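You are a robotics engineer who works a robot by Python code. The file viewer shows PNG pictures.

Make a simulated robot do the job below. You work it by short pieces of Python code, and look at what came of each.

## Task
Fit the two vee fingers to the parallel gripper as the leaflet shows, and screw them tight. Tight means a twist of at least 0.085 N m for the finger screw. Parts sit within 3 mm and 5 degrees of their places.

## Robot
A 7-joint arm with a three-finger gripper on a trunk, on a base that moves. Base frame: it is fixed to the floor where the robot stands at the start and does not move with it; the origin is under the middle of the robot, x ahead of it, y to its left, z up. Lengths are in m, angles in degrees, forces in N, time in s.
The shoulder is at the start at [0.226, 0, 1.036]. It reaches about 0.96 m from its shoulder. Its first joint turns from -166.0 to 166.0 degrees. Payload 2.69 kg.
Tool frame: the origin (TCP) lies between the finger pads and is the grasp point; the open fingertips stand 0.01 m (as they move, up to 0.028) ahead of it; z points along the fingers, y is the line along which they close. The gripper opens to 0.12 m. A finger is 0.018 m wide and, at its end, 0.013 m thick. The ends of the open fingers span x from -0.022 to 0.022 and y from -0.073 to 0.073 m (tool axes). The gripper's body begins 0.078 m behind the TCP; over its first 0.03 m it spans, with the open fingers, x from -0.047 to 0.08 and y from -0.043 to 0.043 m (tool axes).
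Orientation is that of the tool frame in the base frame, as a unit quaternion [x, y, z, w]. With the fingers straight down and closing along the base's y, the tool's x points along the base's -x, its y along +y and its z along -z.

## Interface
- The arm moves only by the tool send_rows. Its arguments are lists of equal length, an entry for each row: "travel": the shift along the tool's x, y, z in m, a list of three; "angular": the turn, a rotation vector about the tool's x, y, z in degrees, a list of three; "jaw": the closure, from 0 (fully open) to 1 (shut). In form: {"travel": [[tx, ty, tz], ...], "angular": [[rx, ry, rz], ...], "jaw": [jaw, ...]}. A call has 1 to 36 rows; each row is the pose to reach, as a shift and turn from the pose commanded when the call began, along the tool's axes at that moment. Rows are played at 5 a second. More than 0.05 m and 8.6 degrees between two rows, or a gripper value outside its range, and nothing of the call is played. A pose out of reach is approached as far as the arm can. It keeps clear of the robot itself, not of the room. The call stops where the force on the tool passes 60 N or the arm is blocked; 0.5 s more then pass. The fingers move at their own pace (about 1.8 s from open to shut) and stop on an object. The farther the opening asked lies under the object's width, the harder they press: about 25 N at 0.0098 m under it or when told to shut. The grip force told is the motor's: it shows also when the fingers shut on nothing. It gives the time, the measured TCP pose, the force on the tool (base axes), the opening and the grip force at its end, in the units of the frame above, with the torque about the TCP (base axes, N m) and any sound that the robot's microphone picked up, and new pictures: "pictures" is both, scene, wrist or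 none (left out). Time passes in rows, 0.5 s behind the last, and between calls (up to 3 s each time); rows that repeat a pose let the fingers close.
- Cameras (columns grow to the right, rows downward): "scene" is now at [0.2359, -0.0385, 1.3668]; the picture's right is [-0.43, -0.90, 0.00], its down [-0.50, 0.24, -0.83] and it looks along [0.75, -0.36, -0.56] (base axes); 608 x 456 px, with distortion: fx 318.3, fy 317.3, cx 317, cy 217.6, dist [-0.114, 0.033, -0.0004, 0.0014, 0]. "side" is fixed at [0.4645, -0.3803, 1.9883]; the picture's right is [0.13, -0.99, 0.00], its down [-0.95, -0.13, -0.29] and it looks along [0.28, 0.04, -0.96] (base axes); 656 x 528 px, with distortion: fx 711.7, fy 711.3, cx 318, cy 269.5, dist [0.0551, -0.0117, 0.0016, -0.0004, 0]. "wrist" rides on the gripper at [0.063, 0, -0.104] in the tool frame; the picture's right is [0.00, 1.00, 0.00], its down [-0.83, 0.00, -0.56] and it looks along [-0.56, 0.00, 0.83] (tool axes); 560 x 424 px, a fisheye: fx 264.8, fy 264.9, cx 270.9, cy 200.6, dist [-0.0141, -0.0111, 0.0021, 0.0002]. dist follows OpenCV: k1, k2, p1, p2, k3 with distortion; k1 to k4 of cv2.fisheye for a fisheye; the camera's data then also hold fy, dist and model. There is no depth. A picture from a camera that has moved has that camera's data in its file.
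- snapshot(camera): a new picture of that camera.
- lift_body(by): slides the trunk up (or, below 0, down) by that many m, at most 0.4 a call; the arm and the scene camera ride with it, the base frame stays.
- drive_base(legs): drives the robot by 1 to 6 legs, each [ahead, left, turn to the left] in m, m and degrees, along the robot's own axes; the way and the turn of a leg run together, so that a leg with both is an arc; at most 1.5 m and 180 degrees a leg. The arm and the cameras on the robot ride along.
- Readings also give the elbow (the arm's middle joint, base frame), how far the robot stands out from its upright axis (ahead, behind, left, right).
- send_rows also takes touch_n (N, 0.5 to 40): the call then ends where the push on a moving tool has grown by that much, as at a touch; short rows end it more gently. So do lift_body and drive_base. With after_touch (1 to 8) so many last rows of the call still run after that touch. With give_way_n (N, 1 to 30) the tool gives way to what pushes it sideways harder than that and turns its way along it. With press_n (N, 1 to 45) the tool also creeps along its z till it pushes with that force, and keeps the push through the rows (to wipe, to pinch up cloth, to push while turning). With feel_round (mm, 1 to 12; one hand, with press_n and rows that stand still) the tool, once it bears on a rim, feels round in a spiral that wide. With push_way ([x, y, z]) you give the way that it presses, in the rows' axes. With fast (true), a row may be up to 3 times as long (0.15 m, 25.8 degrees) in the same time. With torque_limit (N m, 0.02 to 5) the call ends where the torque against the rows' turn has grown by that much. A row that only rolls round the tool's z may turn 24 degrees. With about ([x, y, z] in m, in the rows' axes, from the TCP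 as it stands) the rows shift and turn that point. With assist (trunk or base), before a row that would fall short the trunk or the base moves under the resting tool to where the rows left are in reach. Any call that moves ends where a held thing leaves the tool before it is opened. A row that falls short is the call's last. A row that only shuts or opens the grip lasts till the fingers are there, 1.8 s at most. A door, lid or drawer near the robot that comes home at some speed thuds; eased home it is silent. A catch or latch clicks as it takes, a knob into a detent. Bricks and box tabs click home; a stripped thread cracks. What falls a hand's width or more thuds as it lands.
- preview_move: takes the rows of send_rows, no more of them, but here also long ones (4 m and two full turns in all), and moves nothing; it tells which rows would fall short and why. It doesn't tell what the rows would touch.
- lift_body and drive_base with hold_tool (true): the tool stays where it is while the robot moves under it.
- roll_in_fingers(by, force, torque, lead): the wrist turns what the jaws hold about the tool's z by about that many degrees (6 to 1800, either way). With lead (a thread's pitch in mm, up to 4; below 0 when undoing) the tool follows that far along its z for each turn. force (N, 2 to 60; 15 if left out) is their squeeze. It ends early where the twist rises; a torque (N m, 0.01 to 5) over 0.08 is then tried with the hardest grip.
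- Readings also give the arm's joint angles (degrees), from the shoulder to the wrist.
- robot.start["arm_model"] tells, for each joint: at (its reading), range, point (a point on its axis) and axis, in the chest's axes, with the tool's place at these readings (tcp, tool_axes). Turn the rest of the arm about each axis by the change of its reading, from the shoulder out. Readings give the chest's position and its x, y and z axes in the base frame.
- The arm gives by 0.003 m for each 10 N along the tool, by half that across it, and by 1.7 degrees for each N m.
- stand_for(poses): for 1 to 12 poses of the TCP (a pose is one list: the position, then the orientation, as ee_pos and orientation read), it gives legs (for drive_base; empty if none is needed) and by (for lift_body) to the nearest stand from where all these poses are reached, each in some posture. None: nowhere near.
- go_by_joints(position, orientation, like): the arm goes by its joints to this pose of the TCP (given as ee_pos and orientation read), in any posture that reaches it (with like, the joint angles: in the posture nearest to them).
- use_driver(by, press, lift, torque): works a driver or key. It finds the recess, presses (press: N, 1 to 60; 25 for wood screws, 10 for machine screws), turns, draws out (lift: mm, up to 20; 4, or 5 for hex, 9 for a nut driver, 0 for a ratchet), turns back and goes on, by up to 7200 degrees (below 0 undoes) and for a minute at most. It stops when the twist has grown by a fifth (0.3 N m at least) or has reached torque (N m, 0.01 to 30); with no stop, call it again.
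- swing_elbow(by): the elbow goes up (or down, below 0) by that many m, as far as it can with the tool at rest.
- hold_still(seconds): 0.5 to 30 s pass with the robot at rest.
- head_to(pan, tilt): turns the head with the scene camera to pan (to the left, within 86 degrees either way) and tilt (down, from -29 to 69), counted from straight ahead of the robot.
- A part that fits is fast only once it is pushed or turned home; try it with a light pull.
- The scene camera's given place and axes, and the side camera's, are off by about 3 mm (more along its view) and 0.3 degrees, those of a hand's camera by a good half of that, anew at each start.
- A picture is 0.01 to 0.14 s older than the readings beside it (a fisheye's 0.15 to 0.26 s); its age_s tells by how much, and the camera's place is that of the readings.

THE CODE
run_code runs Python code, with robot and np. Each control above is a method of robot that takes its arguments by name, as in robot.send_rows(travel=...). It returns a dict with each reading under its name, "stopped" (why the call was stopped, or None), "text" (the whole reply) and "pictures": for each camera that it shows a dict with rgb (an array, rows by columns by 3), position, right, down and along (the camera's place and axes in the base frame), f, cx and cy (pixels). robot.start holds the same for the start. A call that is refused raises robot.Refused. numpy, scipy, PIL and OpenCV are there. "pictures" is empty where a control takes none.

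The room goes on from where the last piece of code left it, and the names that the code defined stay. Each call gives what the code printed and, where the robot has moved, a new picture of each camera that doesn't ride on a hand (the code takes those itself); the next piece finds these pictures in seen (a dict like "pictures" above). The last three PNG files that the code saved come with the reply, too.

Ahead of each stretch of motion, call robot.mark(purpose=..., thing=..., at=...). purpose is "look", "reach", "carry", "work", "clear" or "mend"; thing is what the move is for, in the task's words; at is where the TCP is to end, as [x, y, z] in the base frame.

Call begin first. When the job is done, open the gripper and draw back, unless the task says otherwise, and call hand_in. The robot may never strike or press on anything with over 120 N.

Request:
begin()

```text
The code runs in /workdir/runs/start0.
time_s: 0.0
ee_pos: [0.4116, 0.2569, 1.1127]
orientation: [0.0, 1.0, -0.001, 0.0]
ft_force: [0.7, -0.2, -0.9]
moment: [0.01, 0.04, 0.02]
opening: 0.1198
grip_force: 0.0
joint angles: [13.5, 114.1, -51.1, 115.5, -49.1, 110.0, -61.9]
elbow: [0.5407, -0.0489, 1.204]
trunk travel left (down, up): [-0.613, 0.0]
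robot x, y, heading: [0.0007, 0.0001, -0.3]
stands out: [0.62, 0.306, 0.338, 0.306]
chest position: [0.1256, 0.0011, 1.0364]
chest axes: [[1.0, 0.0, 0.0], [0.0, 1.0, 0.0], [0.0, 0.0, 1.0]]
head pan, tilt: [-25.7, 33.9]
at 0 s; pictures: scene, side
```

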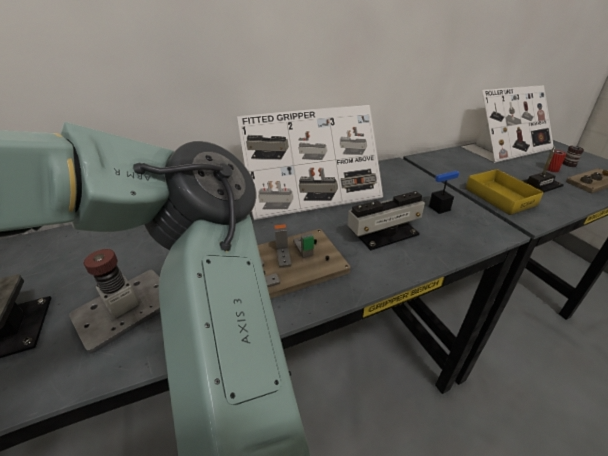

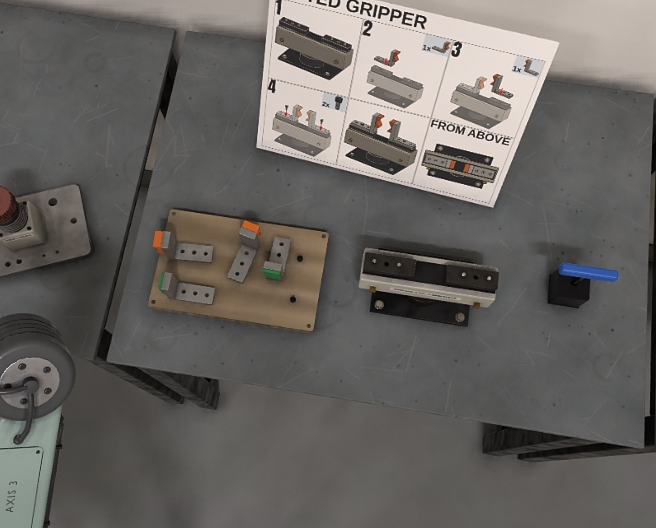

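```python
import numpy as np, cv2, os
from PIL import Image
print(robot.start.keys())
print(robot.start['arm_model'])
for k,v in robot.start['pictures'].items():
    print(k,{a:(b if a!='rgb' else b.shape) for a,b in v.items()})
P0=robot.start['pictures']
def crop(p,box,s,name):
    im=Image.fromarray(p['rgb'] if isinstance(p,dict) else p).crop(box)
    im=im.resize((int(im.width*s),int(im.height*s)),Image.BICUBIC); im.save(name); return im
crop(P0['side'],(245,0,570,215),4,'a.png')
crop(P0['side'],(140,195,345,345),6,'b.png')
crop(P0['side'],(345,225,635,345),4.5,'c.png')
print(os.getcwd())
```

```text
dict_keys(['stopped', 'text', 'time_s', 'ee_pos', 'orientation', 'ft_force', 'moment', 'opening', 'grip_force', 'joint angles', 'elbow', 'trunk travel left (down, up)', 'robot x, y, heading', 'stands out', 'chest position', 'chest axes', 'head pan, tilt', 'pictures', 'arm_model'])
{'at': [13.53, 114.09, -51.11, 115.45, -49.12, 110.0, -61.9], 'range': [[-164.0, 164.0], [-66.0, 124.0], [-147.0, 147.0], [2.0, 147.0], [-164.0, 164.0], [-115.0, 115.0], [-172.0, 172.0]], 'point': [[0.1, 0.0, 0.1], [0.1, 0.0, 0.0], [0.1959, -0.0231, 0.0441], [0.4172, -0.0481, 0.1672], [0.3935, 0.053, 0.2283], [0.2853, 0.256, 0.312], [0.2853, 0.256, 0.242]], 'axis': [[0.0, 0.0, -1.0], [-0.234, -0.9722, 0.0], [0.8876, -0.2136, 0.4081], [-0.4558, -0.5361, 0.7105], [-0.442, 0.8292, 0.3422], [-0.8824, -0.4704, 0.0001], [-0.0002, 0.0001, -1.0]], 'slides': [False, False, False, False, False, False, False], 'tcp': [0.2853, 0.256, 0.0766], 'tool_axes': [[-1.0, 0.0007, 0.0002], [0.0007, 1.0, 0.0001], [-0.0002, 0.0001, -1.0]]}
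scene {'position': array([ 0.2359, -0.0385,  1.3668]), 'right': array([-0.4339, -0.9009,  0.    ]), 'down': array([-0.5021,  0.2418, -0.8303]), 'along': array([ 0.7481, -0.3603, -0.5572]), 'f': 318.3, 'cx': 317.0, 'cy': 217.6, 'fy': 317.3, 'dist': array([-0.114 ,  0.033 , -0.0004,  0.0014,  0.    ]), 'model': 'radial', 'age_s': 0.015, 'rgb': (456, 608, 3)}
wrist {'position': array([0.3477, 0.2563, 1.2176]), 'right': array([-0.0029,  1.    , -0.0012]), 'down': array([0.8311, 0.0031, 0.5562]), 'along': array([ 5.562e-01,  6.000e-04, -8.311e-01]), 'f': 264.8, 'cx': 270.9, 'cy': 200.6, 'fy': 264.9, 'dist': array([-0.0141, -0.0111,  0.0021,  0.0002]), 'model': 'fisheye', 'age_s': 0.166, 'rgb': (424, 560, 3)}
side {'position': array([ 0.4645, -0.3803,  1.9883]), 'right': array([ 0.132 , -0.9913,  0.    ]), 'down': array([-0.95  , -0.1265, -0.2853]), 'along': array([ 0.2828,  0.0377, -0.9584]), 'f': 711.7, 'cx': 318.0, 'cy': 269.5, 'fy': 711.3, 'dist': array([ 0.0551, -0.0117,  0.0016, -0.0004,  0.    ]), 'model': 'radial', 'age_s': 0.064, 'rgb': (528, 656, 3)}
/workdir/runs/start0
at 0 s; pictures: a.png, b.png, c.png
```

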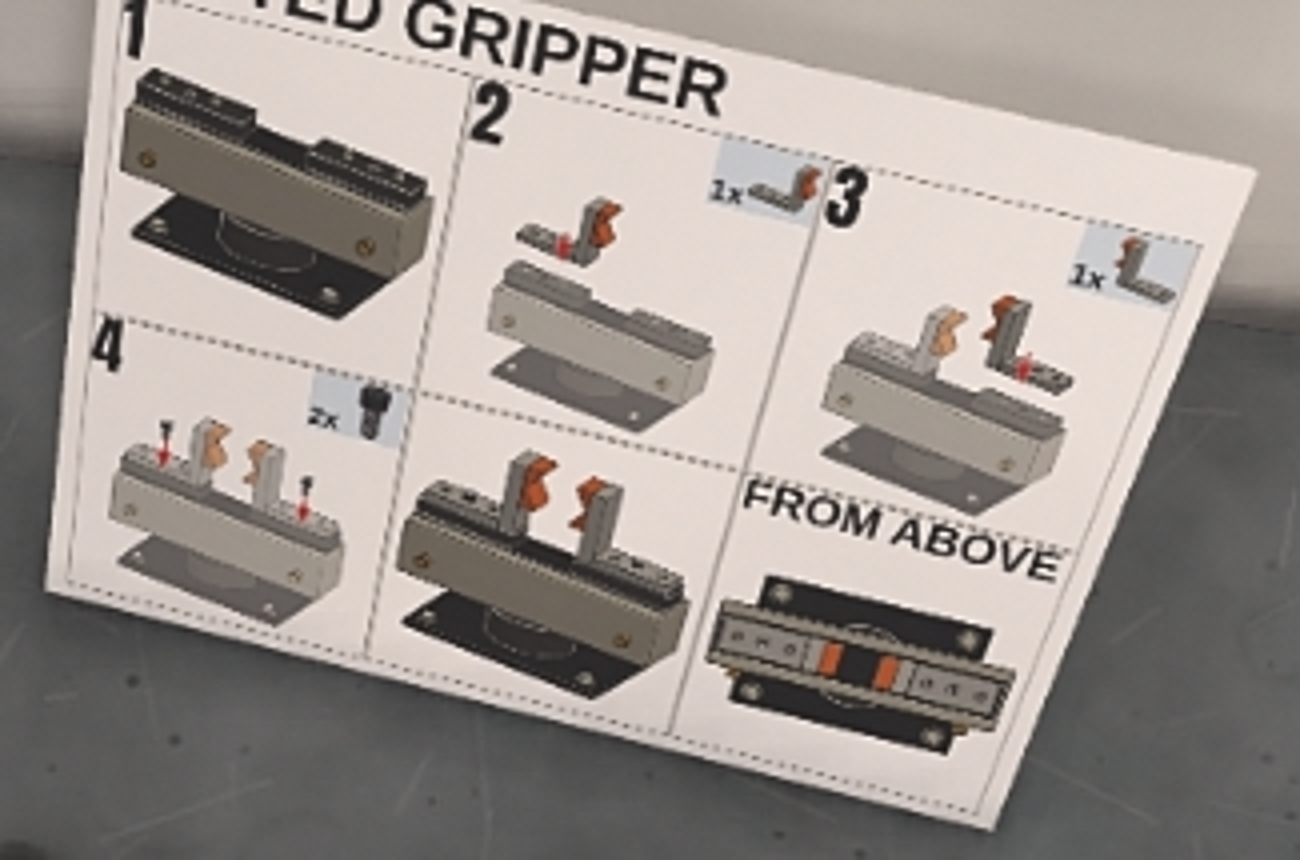

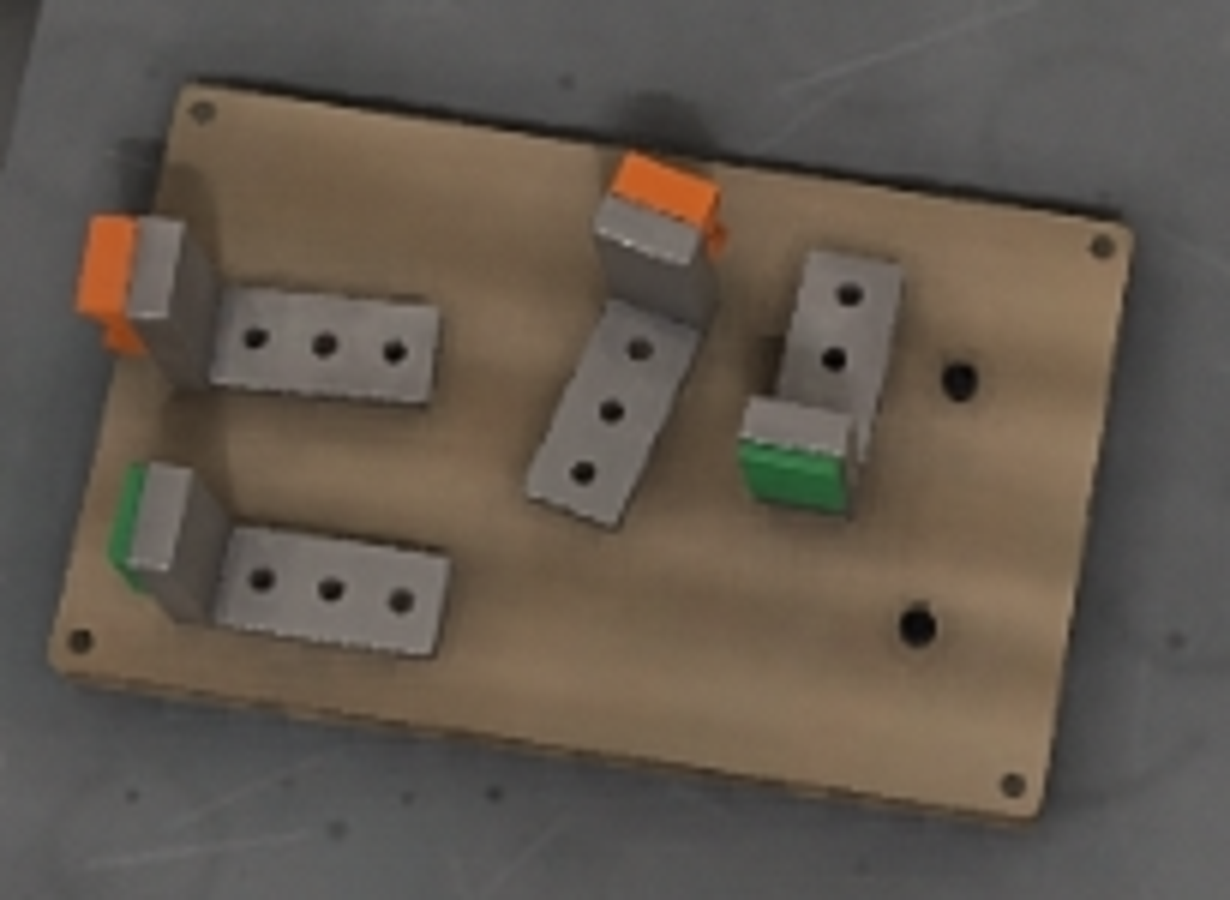

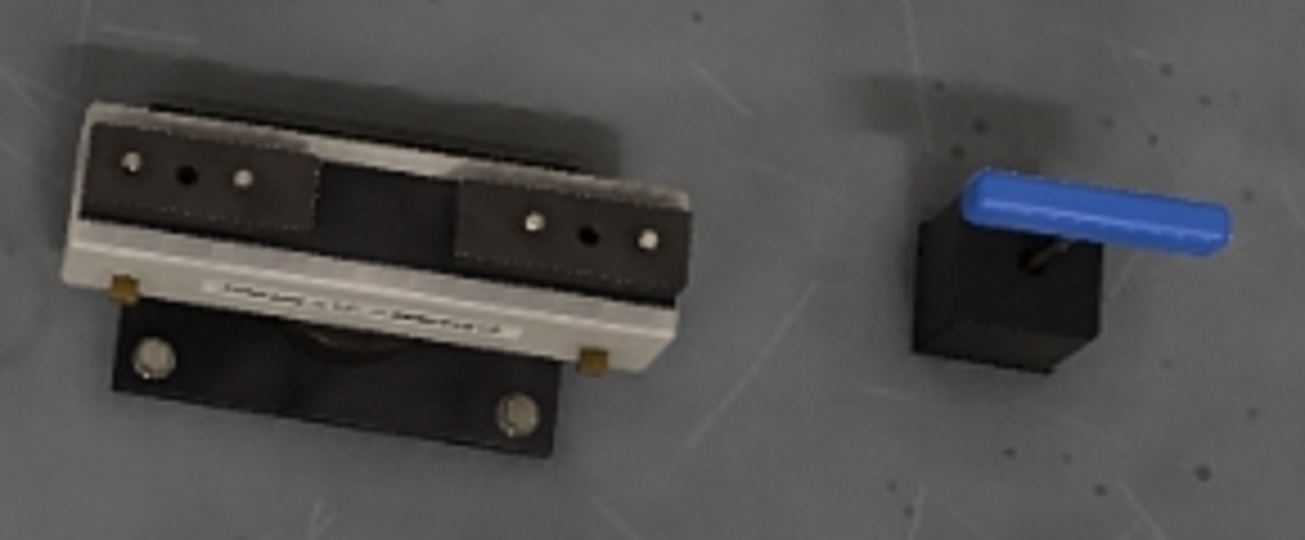

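```python
crop(P0['scene'],(230,95,390,230),8,'a.png')
crop(P0['scene'],(250,210,365,305),10,'b.png')
crop(P0['scene'],(335,160,475,260),9,'c.png')
def ray(p,uv):
    uv=np.array(uv,float).reshape(-1,1,2)
    K=np.array([[p['f'],0,p['cx']],[0,p.get('fy',p['f']),p['cy']],[0,0,1]])
    if p.get('model')=='fisheye':
        n=cv2.fisheye.undistortPoints(uv,K,np.array(p['dist'],float))
    else:
        n=cv2.undistortPointsIter(uv,K,np.array(p['dist'],float),None,None,(cv2.TERM_CRITERIA_COUNT,50,1e-9))
    n=n.reshape(-1,2)
    R=np.array([p['right'],p['down'],p['along']]).T
    d=(R@np.c_[n,np.ones(len(n))].T).T
    d/=np.linalg.norm(d,axis=1)[:,None]
    return d[0] if len(d)==1 else d
def proj(p,X):
    X=np.array(X,float).reshape(-1,3)
    R=np.array([p['right'],p['down'],p['along']])
    Xc=(X-p['position'])@R.T
    K=np.array([[p['f'],0,p['cx']],[0,p.get('fy',p['f']),p['cy']],[0,0,1]])
    if p.get('model')=='fisheye':
        u,_=cv2.fisheye.projectPoints(Xc.reshape(-1,1,3),np.zeros(3),np.zeros(3),K,np.array(p['dist'],float))
    else:
        u,_=cv2.projectPoints(Xc.reshape(-1,1,3),np.zeros(3),np.zeros(3),K,np.array(p['dist'],float))
    u=u.reshape(-1,2)
    return u[0] if len(u)==1 else u
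def onz(p,uv,z):
    d=ray(p,uv); o=np.array(p['position'])
    if d.ndim==1: return o+d*(z-o[2])/d[2]
    return o+d*((z-o[2])/d[:,2])[:,None]
def tri(obs):
    A=np.zeros((3,3));b=np.zeros(3)
    for p,uv in obs:
        d=ray(p,uv);M=np.eye(3)-np.outer(d,d);A+=M;b+=M@p['position']
    X=np.linalg.solve(A,b)
    return X,[np.round(proj(p,X)-uv,1) for p,uv in obs]
np.set_printoptions(precision=4,suppress=True)
```

```text
at 0 s; pictures: a.png, b.png, c.png
```

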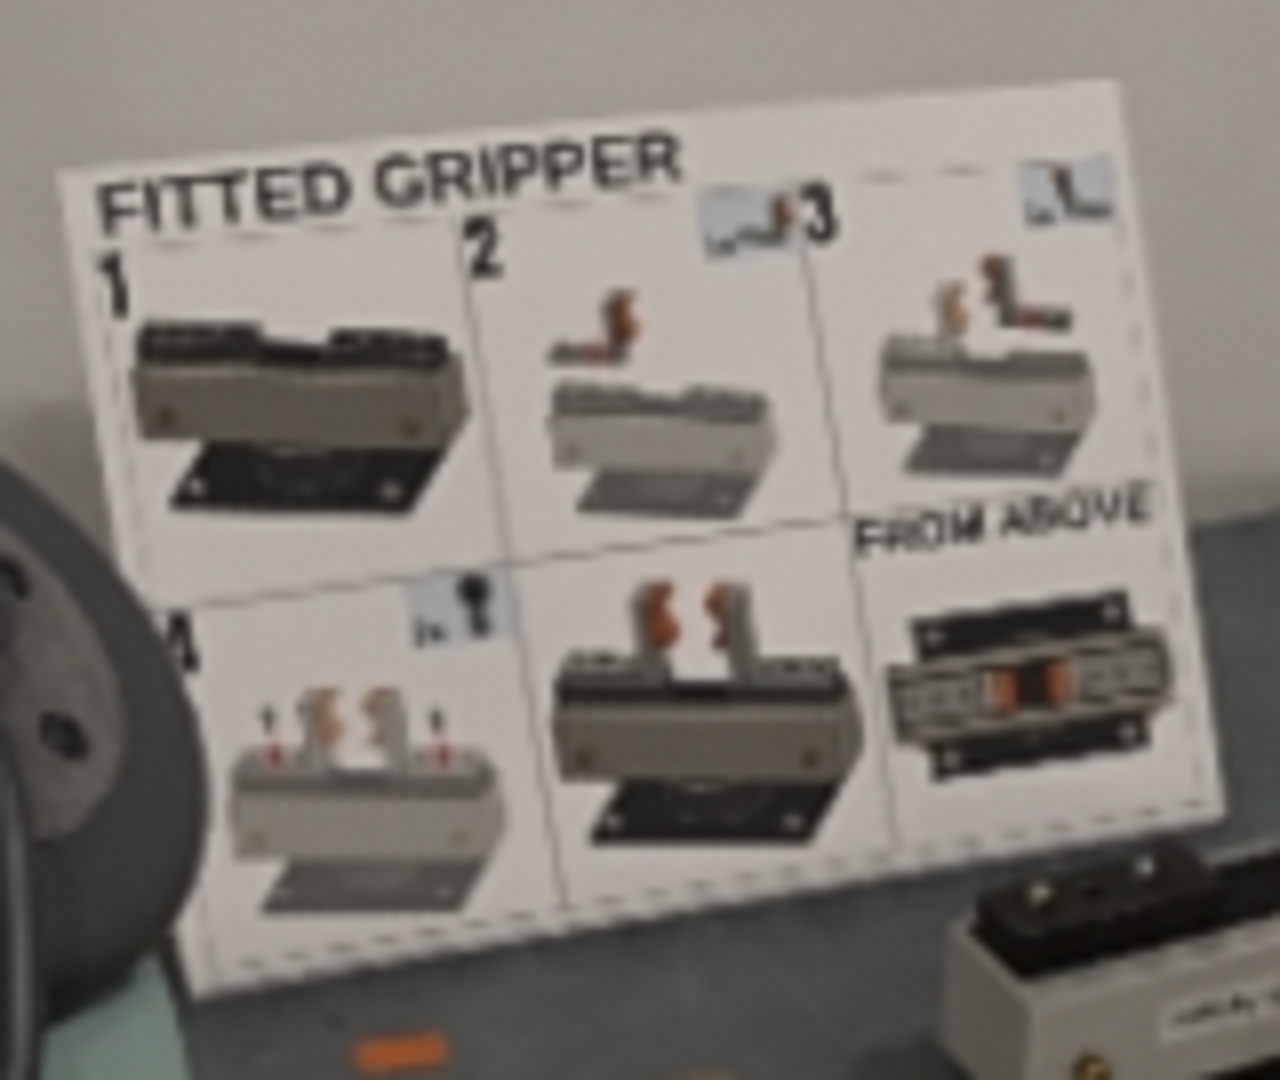

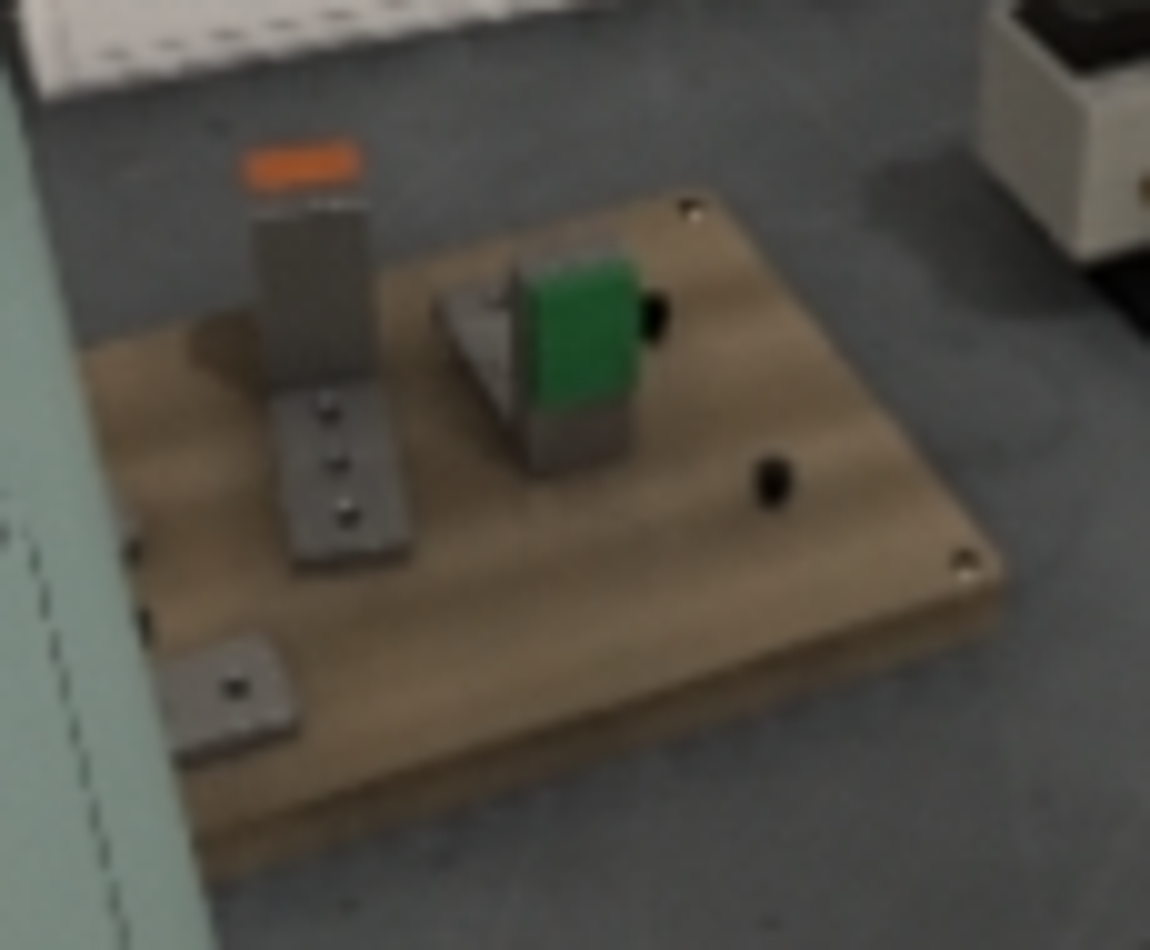

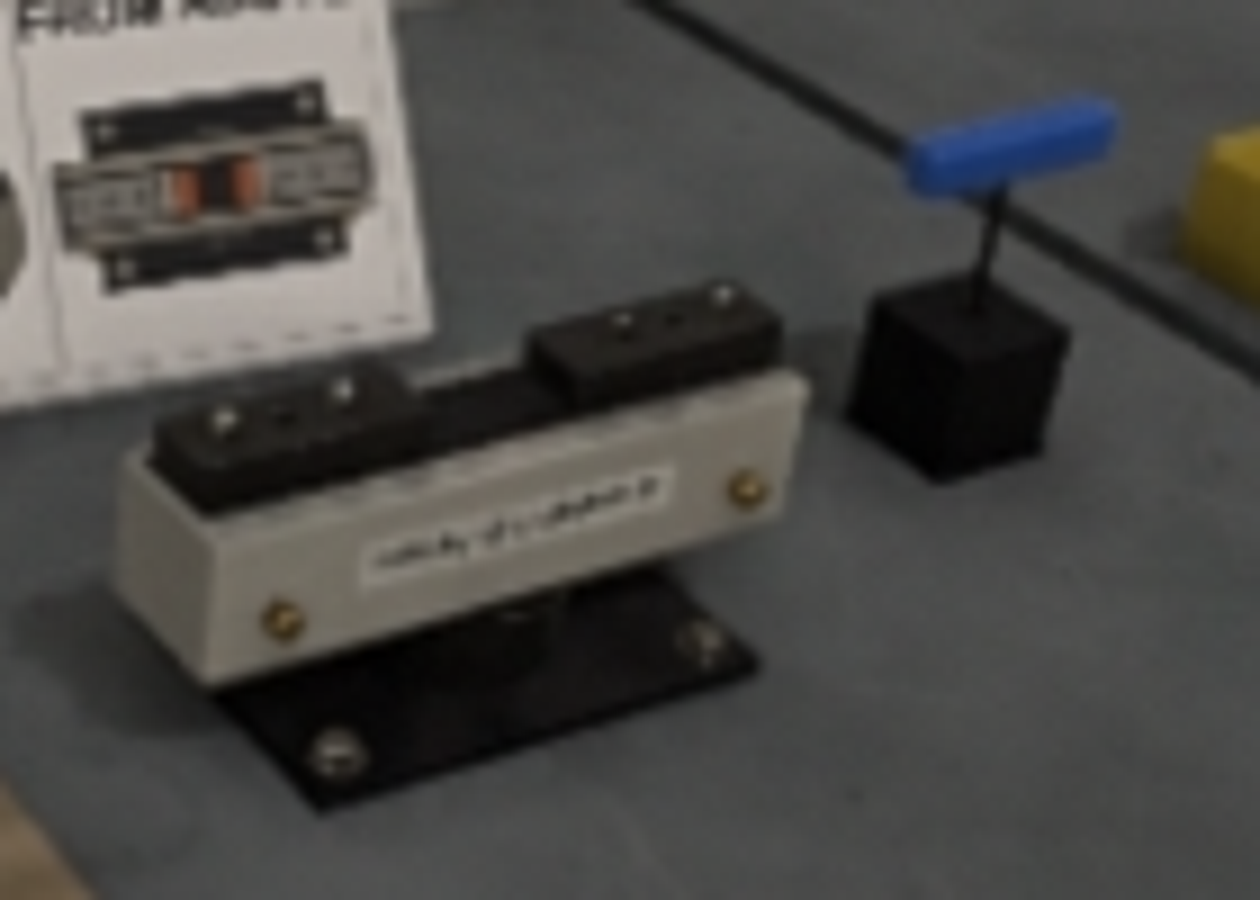

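```python
def cp(o,s): return lambda x,y: np.array([o[0]+(x+.5)/s-.5,o[1]+(y+.5)/s-.5])
sb=cp((140,195),6); sc=cp((345,225),4.5); nb=cp((250,210),10); nc=cp((335,160),9)
S=P0['side'];N=P0['scene']
pts={'trayFR':(sb(1101,246),nb(692,210)),'trayNR':(sb(1012,785),nb(965,562)),
'screwFar':(sb(959,380),nb(652,312)),'screwNear':(sb(917,625),nb(772,480)),
'B_h1':(sb(639,348),nb(328,410)),'B_h2':(sb(611,411),nb(337,462)),'B_h3':(sb(582,471),nb(346,516)),
'B_orange_tl':(sb(630,152),nb(244,152)),'B_orange_tr':(sb(720,183),nb(358,142)),
'B_top_nl':(sb(596,228),nb(250,213)),'B_top_nr':(sb(688,263),nb(368,203)),
'G_h3':(sb(401,600),nb(235,688)),
'pin1':(sc(131,161),nc(224,417)),'holeL':(sc(187,175),nc(285,415)),'pin2':(sc(243,178),nc(344,388)),
'pin3':(sc(534,222),nc(624,320)),'holeR':(sc(588,235),nc(675,318)),'pin4':(sc(648,239),nc(724,293)),
'boltL':(sc(153,357),nc(337,752)),'boltR':(sc(517,413),nc(702,641)),
'plateL':(sc(112,389),nc(323,812)),'plateR':(sc(552,458),nc(760,668)),
'keyhole':(sc(1033,263),nc(975,310)),'keyL':(sc(972,195),nc(915,165)),'keyR':(sc(1225,228),nc(1110,122)),
}
T={}
for k,(a,b) in pts.items():
    X,e=tri([(S,a),(N,b)]);T[k]=X;print(k,X,e)
```

```text
trayFR [ 0.8542 -0.3387  0.8647] [array([1. , 1.1]), array([-0.9, -0.3])]
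trayNR [ 0.6993 -0.3343  0.8669] [array([0.6, 0.8]), array([-0.7, -0.2])]
screwFar [ 0.8076 -0.3053  0.874 ] [array([0.9, 0.9]), array([-0.8, -0.3])]
screwNear [ 0.7378 -0.3036  0.8735] [array([0.8, 0.9]), array([-0.8, -0.3])]
B_h1 [ 0.8047 -0.2175  0.8757] [array([1. , 0.9]), array([-0.9, -0.3])]
B_h2 [ 0.786  -0.2128  0.8755] [array([0.9, 0.9]), array([-0.9, -0.3])]
B_h3 [ 0.7681 -0.2079  0.8748] [array([1.1, 1. ]), array([-1. , -0.3])]
B_orange_tl [ 0.842  -0.214   0.9291] [array([0.8, 0.7]), array([-0.7, -0.2])]
B_orange_tr [ 0.8361 -0.2398  0.9284] [array([1.4, 1.2]), array([-1.2, -0.4])]
B_top_nl [ 0.8207 -0.2081  0.9269] [array([0.7, 0.6]), array([-0.6, -0.2])]
B_top_nr [ 0.8139 -0.2342  0.9263] [array([1.1, 1. ]), array([-1. , -0.3])]
G_h3 [ 0.7261 -0.1658  0.8747] [array([1.1, 1. ]), array([-1.1, -0.3])]
pin1 [ 0.7947 -0.4229  0.9526] [array([0.6, 0.7]), array([-0.5, -0.2])]
holeL [ 0.7935 -0.4424  0.9487] [array([0.6, 0.7]), array([-0.6, -0.2])]
pin2 [ 0.7934 -0.4612  0.9527] [array([0.7, 0.9]), array([-0.7, -0.2])]
pin3 [ 0.7915 -0.5594  0.9515] [array([0.6, 0.8]), array([-0.5, -0.2])]
holeR [ 0.7904 -0.5783  0.9481] [array([0.6, 0.8]), array([-0.5, -0.2])]
pin4 [ 0.7908 -0.5973  0.9518] [array([0.4, 0.5]), array([-0.4, -0.1])]
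boltL [ 0.7519 -0.4425  0.8584] [array([0.4, 0.6]), array([-0.5, -0.2])]
boltR [ 0.7493 -0.5744  0.8571] [array([0.3, 0.4]), array([-0.3, -0.1])]
plateL [ 0.7397 -0.4299  0.8501] [array([0.7, 0.9]), array([-0.7, -0.3])]
plateR [ 0.7366 -0.5888  0.8504] [array([0. , 0.1]), array([-0.1, -0. ])]
keyhole [ 0.8175 -0.7421  0.897 ] [array([0.2, 0.3]), array([-0.2, -0.1])]
keyL [ 0.8189 -0.7002  0.9597] [array([-0.1, -0.1]), array([ 0.1, -0. ])]
keyR [ 0.817  -0.7838  0.9595] [array([0.6, 0.9]), array([-0.5, -0.2])]
at 0 s; pictures: none, as the robot has not moved
```

```python
crop(P0['wrist'],(0,0,560,424),2.2,'a.png')
for uv in [(108,361),(300,391),(640,445),(187,32),(650,95)]: print(uv,onz(S,uv,0.849))
sa=cp((245,0),4); na=cp((230,95),8)
for a,b in [(sa(1257,170),na(1117,80)),(sa(993,830),na(1225,815)),(sa(46,590),na(197,1000))]:
    print(tri([(S,a),(N,b)]))
for n,uv in dict(A1=sb(255,338),A2=sb(324,344),A3=sb(395,351),G1=sb(261,579),G2=sb(331,589),G3=sb(401,600)).items(): print(n,onz(S,uv,0.875))
for n,uv in dict(Ao1=sb(92,215),Ao2=sb(78,310),At1=sb(184,220),At2=sb(168,318),At3=sb(137,217),At4=sb(127,315)).items(): print(n,onz(S,uv,0.927))
```

```text
(108, 361) [ 0.6051 -0.0227  0.849 ]
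(300, 391) [ 0.5975 -0.3337  0.849 ]
(640, 445) [ 0.5875 -0.8631  0.849 ]
(187, 32) [ 1.2216 -0.0362  0.849 ]
(650, 95) [ 1.2001 -0.8778  0.849 ]
(array([ 1.0998, -0.6391,  1.109 ]), [array([0.7, 0.7]), array([-0.4, -0.1])])
(array([ 0.9491, -0.6177,  0.8505]), [array([0.4, 0.5]), array([-0.4, -0.1])])
(array([ 1.0073, -0.2016,  0.8474]), [array([1.9, 1.5]), array([-1.4, -0.4])])
A1 [ 0.7952 -0.1111  0.875 ]
A2 [ 0.796  -0.1301  0.875 ]
A3 [ 0.7965 -0.1496  0.875 ]
G1 [ 0.7283 -0.1255  0.875 ]
G2 [ 0.728  -0.1446  0.875 ]
G3 [ 0.7274 -0.1637  0.875 ]
Ao1 [ 0.8076 -0.0751  0.927 ]
Ao2 [ 0.7813 -0.0767  0.927 ]
At1 [ 0.8094 -0.0992  0.927 ]
At2 [ 0.7822 -0.1003  0.927 ]
At3 [ 0.8086 -0.0869  0.927 ]
At4 [ 0.7816 -0.0896  0.927 ]
at 0 s; pictures: a.png
```

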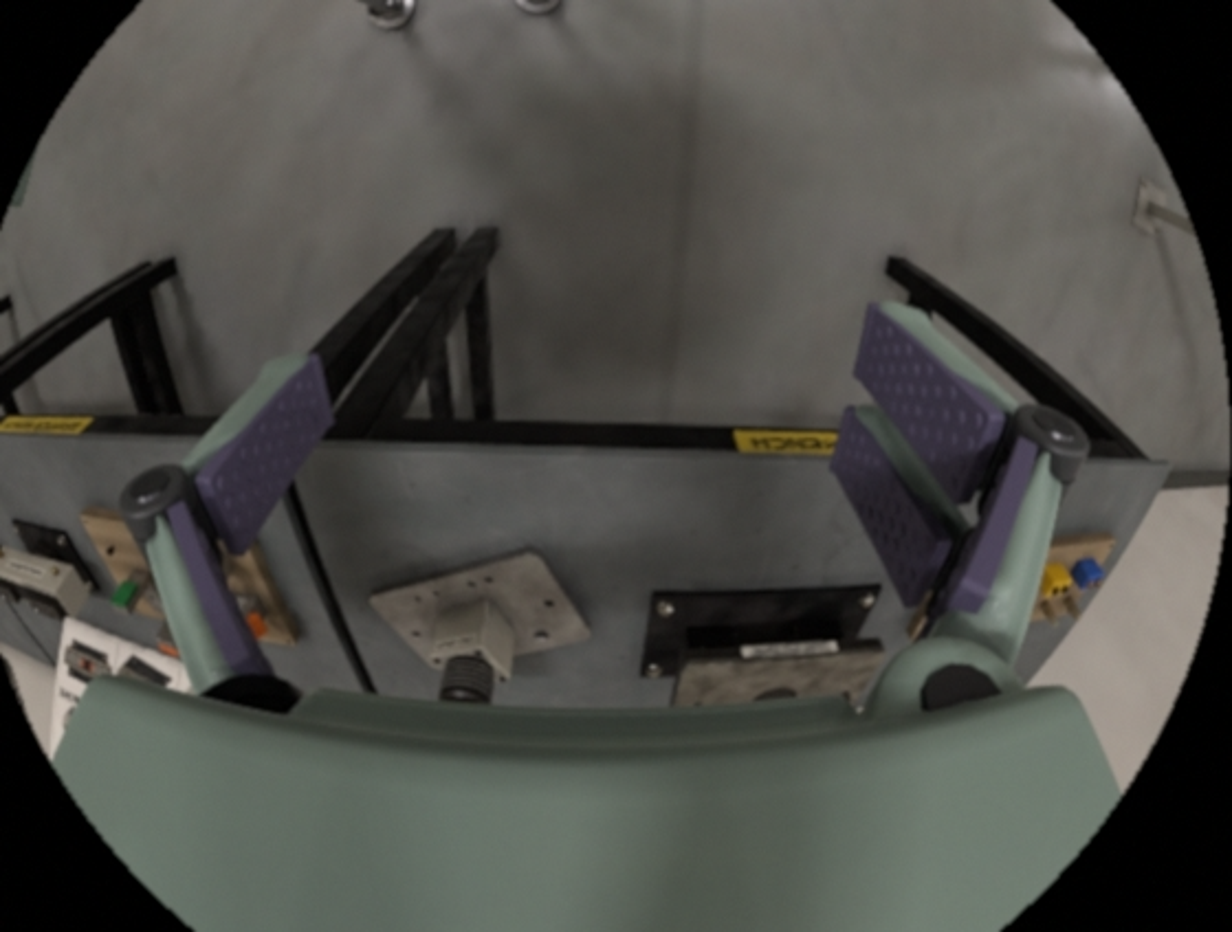

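```python
from scipy.spatial.transform import Rotation as Rot, Slerp
def Rdown(th):
    t=np.radians(th); return np.array([[np.cos(t),np.sin(t),0],[np.sin(t),-np.cos(t),0],[0,0,-1.]]).T
def Q(R): return Rot.from_matrix(R).as_quat().tolist()
poses=[[0.825,-0.223,0.93]+Q(Rdown(165)),[0.793,-0.48,1.02]+Q(Rdown(89)),[0.795,-0.088,0.93]+Q(Rdown(-88)),[0.791,-0.54,1.02]+Q(Rdown(-91)),
[0.738,-0.304,0.895]+Q(Rdown(0)),[0.818,-0.742,0.97]+Q(Rdown(89)),[0.818,-0.742,1.09]+Q(Rdown(89)),[0.793,-0.442,1.09]+Q(Rdown(89))]
r=robot.stand_for(poses=poses); print(r['text'])
print(robot.start['text'])
```

```text
legs: [[0.225, -0.375, 0.0]]
by: 0.0
time_s: 0.0
ee_pos: [0.4116, 0.2569, 1.1127]
orientation: [0.0, 1.0, -0.001, 0.0]
ft_force: [0.7, -0.2, -0.9]
moment: [0.01, 0.04, 0.02]
opening: 0.1198
grip_force: 0.0
joint angles: [13.5, 114.1, -51.1, 115.5, -49.1, 110.0, -61.9]
elbow: [0.5407, -0.0489, 1.204]
trunk travel left (down, up): [-0.613, 0.0]
robot x, y, heading: [0.0007, 0.0001, -0.3]
stands out: [0.62, 0.306, 0.338, 0.306]
chest position: [0.1256, 0.0011, 1.0364]
chest axes: [[1.0, 0.0, 0.0], [0.0, 1.0, 0.0], [0.0, 0.0, 1.0]]
head pan, tilt: [-25.7, 33.9]
at 0 s; pictures: scene, side
```

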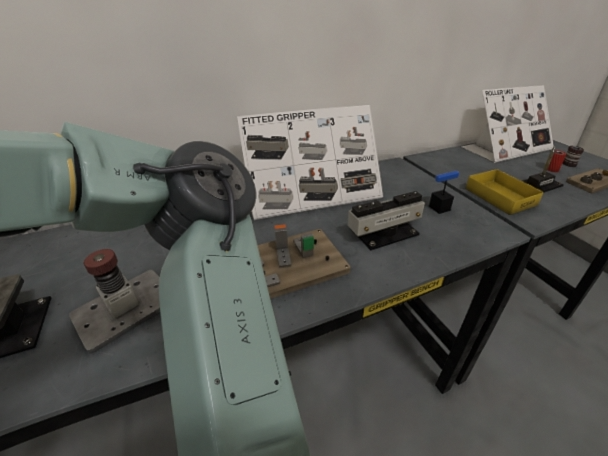

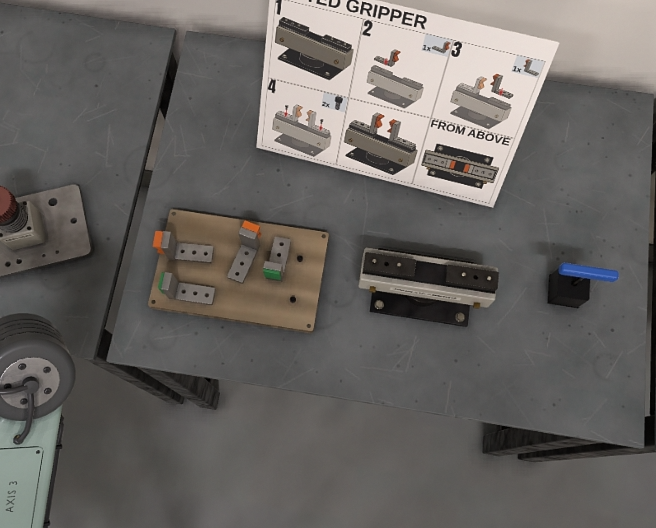

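```python
robot.mark(purpose="reach",thing="first vee finger",at=[0.58,-0.16,1.113])
r=robot.drive_base(legs=[[0.172,-0.42,0.0]])
print(r['text']); last=r
W1=robot.snapshot(camera='wrist'); print(W1.keys())
crop(W1['pictures']['wrist'],(0,0,560,424),2.2,'a.png')
```

```text
time_s: 4.1
ee_pos: [0.5848, -0.1722, 1.1143]
orientation: [0.002, 1.0, 0.0, 0.0]
ft_force: [-0.8, 0.3, 0.0]
moment: [0.0, 0.0, 0.03]
opening: 0.1198
grip_force: 0.1
joint angles: [13.5, 114.1, -51.1, 115.5, -49.1, 110.0, -61.9]
elbow: [0.7149, -0.4777, 1.2047]
trunk travel left (down, up): [-0.613, 0.0]
robot x, y, heading: [0.173, -0.4259, -0.2]
stands out: [0.62, 0.306, 0.338, 0.306]
chest position: [0.2993, -0.4272, 1.0365]
chest axes: [[1.0, -0.0039, -0.0001], [0.0039, 1.0, 0.0002], [0.0001, -0.0002, 1.0]]
head pan, tilt: [-25.7, 33.9]
dict_keys(['stopped', 'text', 'taken', 'pictures'])
at 4 s; pictures: scene, side, a.png
```

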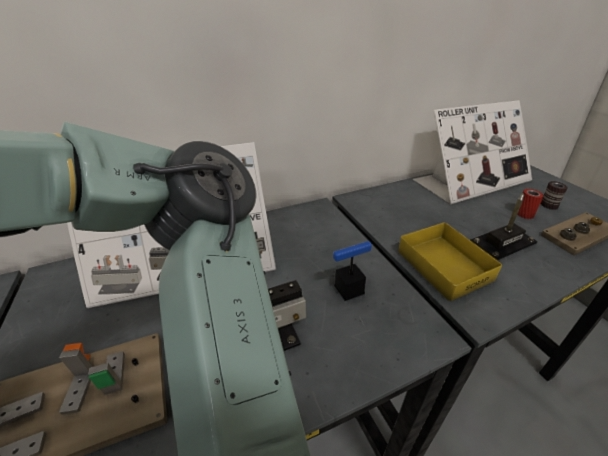

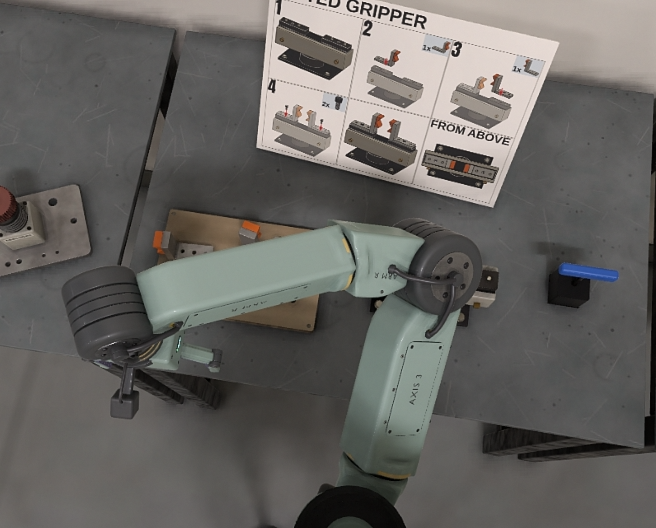

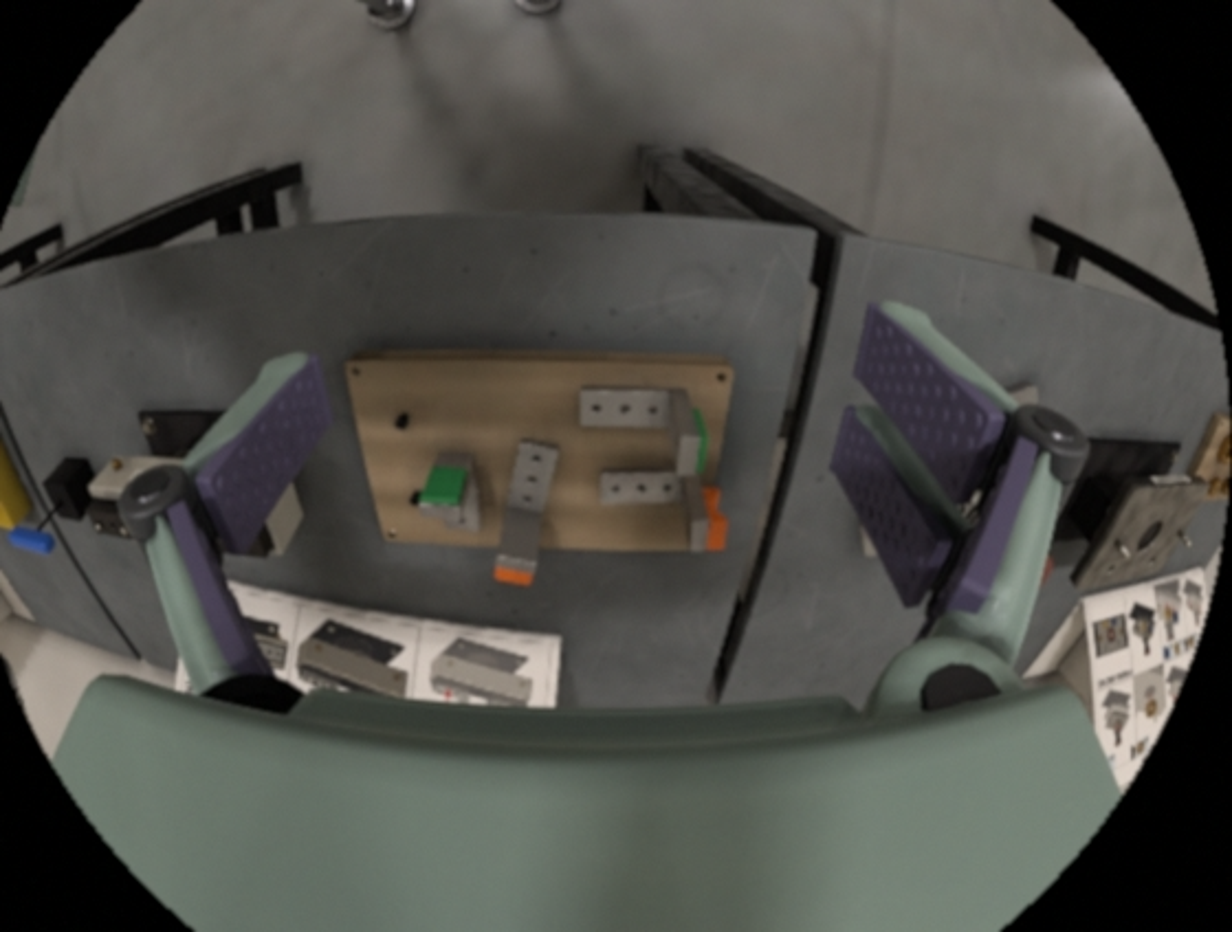

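```python
N1=seen['scene']; S1=seen['side']; w1=W1['pictures']['wrist']
crop(N1,(0,325,175,456),7,'a.png')
crop(w1,(150,150,345,275),6.5,'b.png')
cmd=dict(p=np.array([0.5852,-0.1722,1.1135]),R=Rdown(179.8),jaw=0.0)
def rows_for(poses):
    tr=[];an=[]
    for p,R in poses:
        tr.append((cmd['R'].T@(np.array(p)-cmd['p'])).tolist())
        an.append(np.degrees(Rot.from_matrix(cmd['R'].T@R).as_rotvec()).tolist())
    return tr,an
def theta(R): return np.degrees(np.arctan2(R[1,0],R[0,0]))
from scipy.interpolate import PchipInterpolator
def path(wps,step=0.035,astep=7.0,ease=True,n=None):
    """wps: list of (pos,theta) ; theta unwrapped from cmd theta. smooth path"""
    th0=cmd.get('th',theta(cmd['R']))
    X=np.array([list(cmd['p'])+[th0]]+[list(p)+[t] for p,t in wps],float)
    seg=np.maximum(np.linalg.norm(np.diff(X[:,:3],axis=0),axis=1)/step,np.abs(np.diff(X[:,3]))/astep)+1e-6
    s=np.r_[0,np.cumsum(seg)]
    f=PchipInterpolator(s,X,axis=0) if len(X)>2 else (lambda u: X[0]+np.outer(u/s[-1],X[1]-X[0]))
    uu=np.linspace(0,s[-1],400); Y=f(uu)
    d=np.maximum(np.linalg.norm(np.diff(Y[:,:3],axis=0),axis=1)/step,np.abs(np.diff(Y[:,3]))/astep)+1e-9
    c=np.r_[0,np.cumsum(d)]
    if n is None: n=int(np.ceil(c[-1]))+(1 if ease and c[-1]>1.5 else 0)
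    w=np.ones(n)
    if ease and n>=3: w[0]=w[-1]=0.5
    k=np.cumsum(w)/w.sum()*c[-1]
    Z=f(np.interp(k,c,uu))
    return [(z[:3],z[3]) for z in Z]
LOG=[]
def play(pts,jaw=None,preview=False,tilt=None,**kw):
    poses=[(p,(tilt if tilt is not None else np.eye(3))@Rdown(t)) for p,t in pts]
    tr,an=rows_for(poses)
    if jaw is None: jaw=cmd['jaw']
    jw=[float(jaw)]*len(tr) if np.isscalar(jaw) else [float(j) for j in jaw]
    if preview:
        r=robot.preview_move(travel=tr,angular=an,jaw=jw); print(r['text']); return r
    r=robot.send_rows(travel=tr,angular=an,jaw=jw,**kw)
    global last; last=r
    cmd['jaw']=jw[-1]
    if r['stopped'] is None:
        cmd['p']=np.array(poses[-1][0],float);cmd['R']=poses[-1][1];cmd['th']=pts[-1][1]
    else:
        print('STOPPED',r['stopped'])
        cmd['p']=np.array(r['ee_pos']);
    Rm=Rot.from_quat(r['orientation']).as_matrix()
    print('t',r['time_s'],'ee',r['ee_pos'],'err mm',np.round((np.array(r['ee_pos'])-cmd['p'])*1e3,1),'rot err',np.round(np.degrees(Rot.from_matrix(Rm@cmd['R'].T).as_rotvec()),2),'F',r['ft_force'],'M',r['moment'],'open',r['opening'],'grip',r['grip_force'],'q',r['joint angles'])
    LOG.append((dict(cmd),r))
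    return r
cmd['th']=179.8
def jw(o): return float(np.clip(1-o/0.12,0,1))
pts=path([([0.76,-0.212,1.05],169),([0.826,-0.2235,0.985],165.3)])
print(len(pts)); play(pts,jw(0.055),preview=True)
```

```text
10
every row is in reach
at 4 s; pictures: scene, side, a.png, b.png
```

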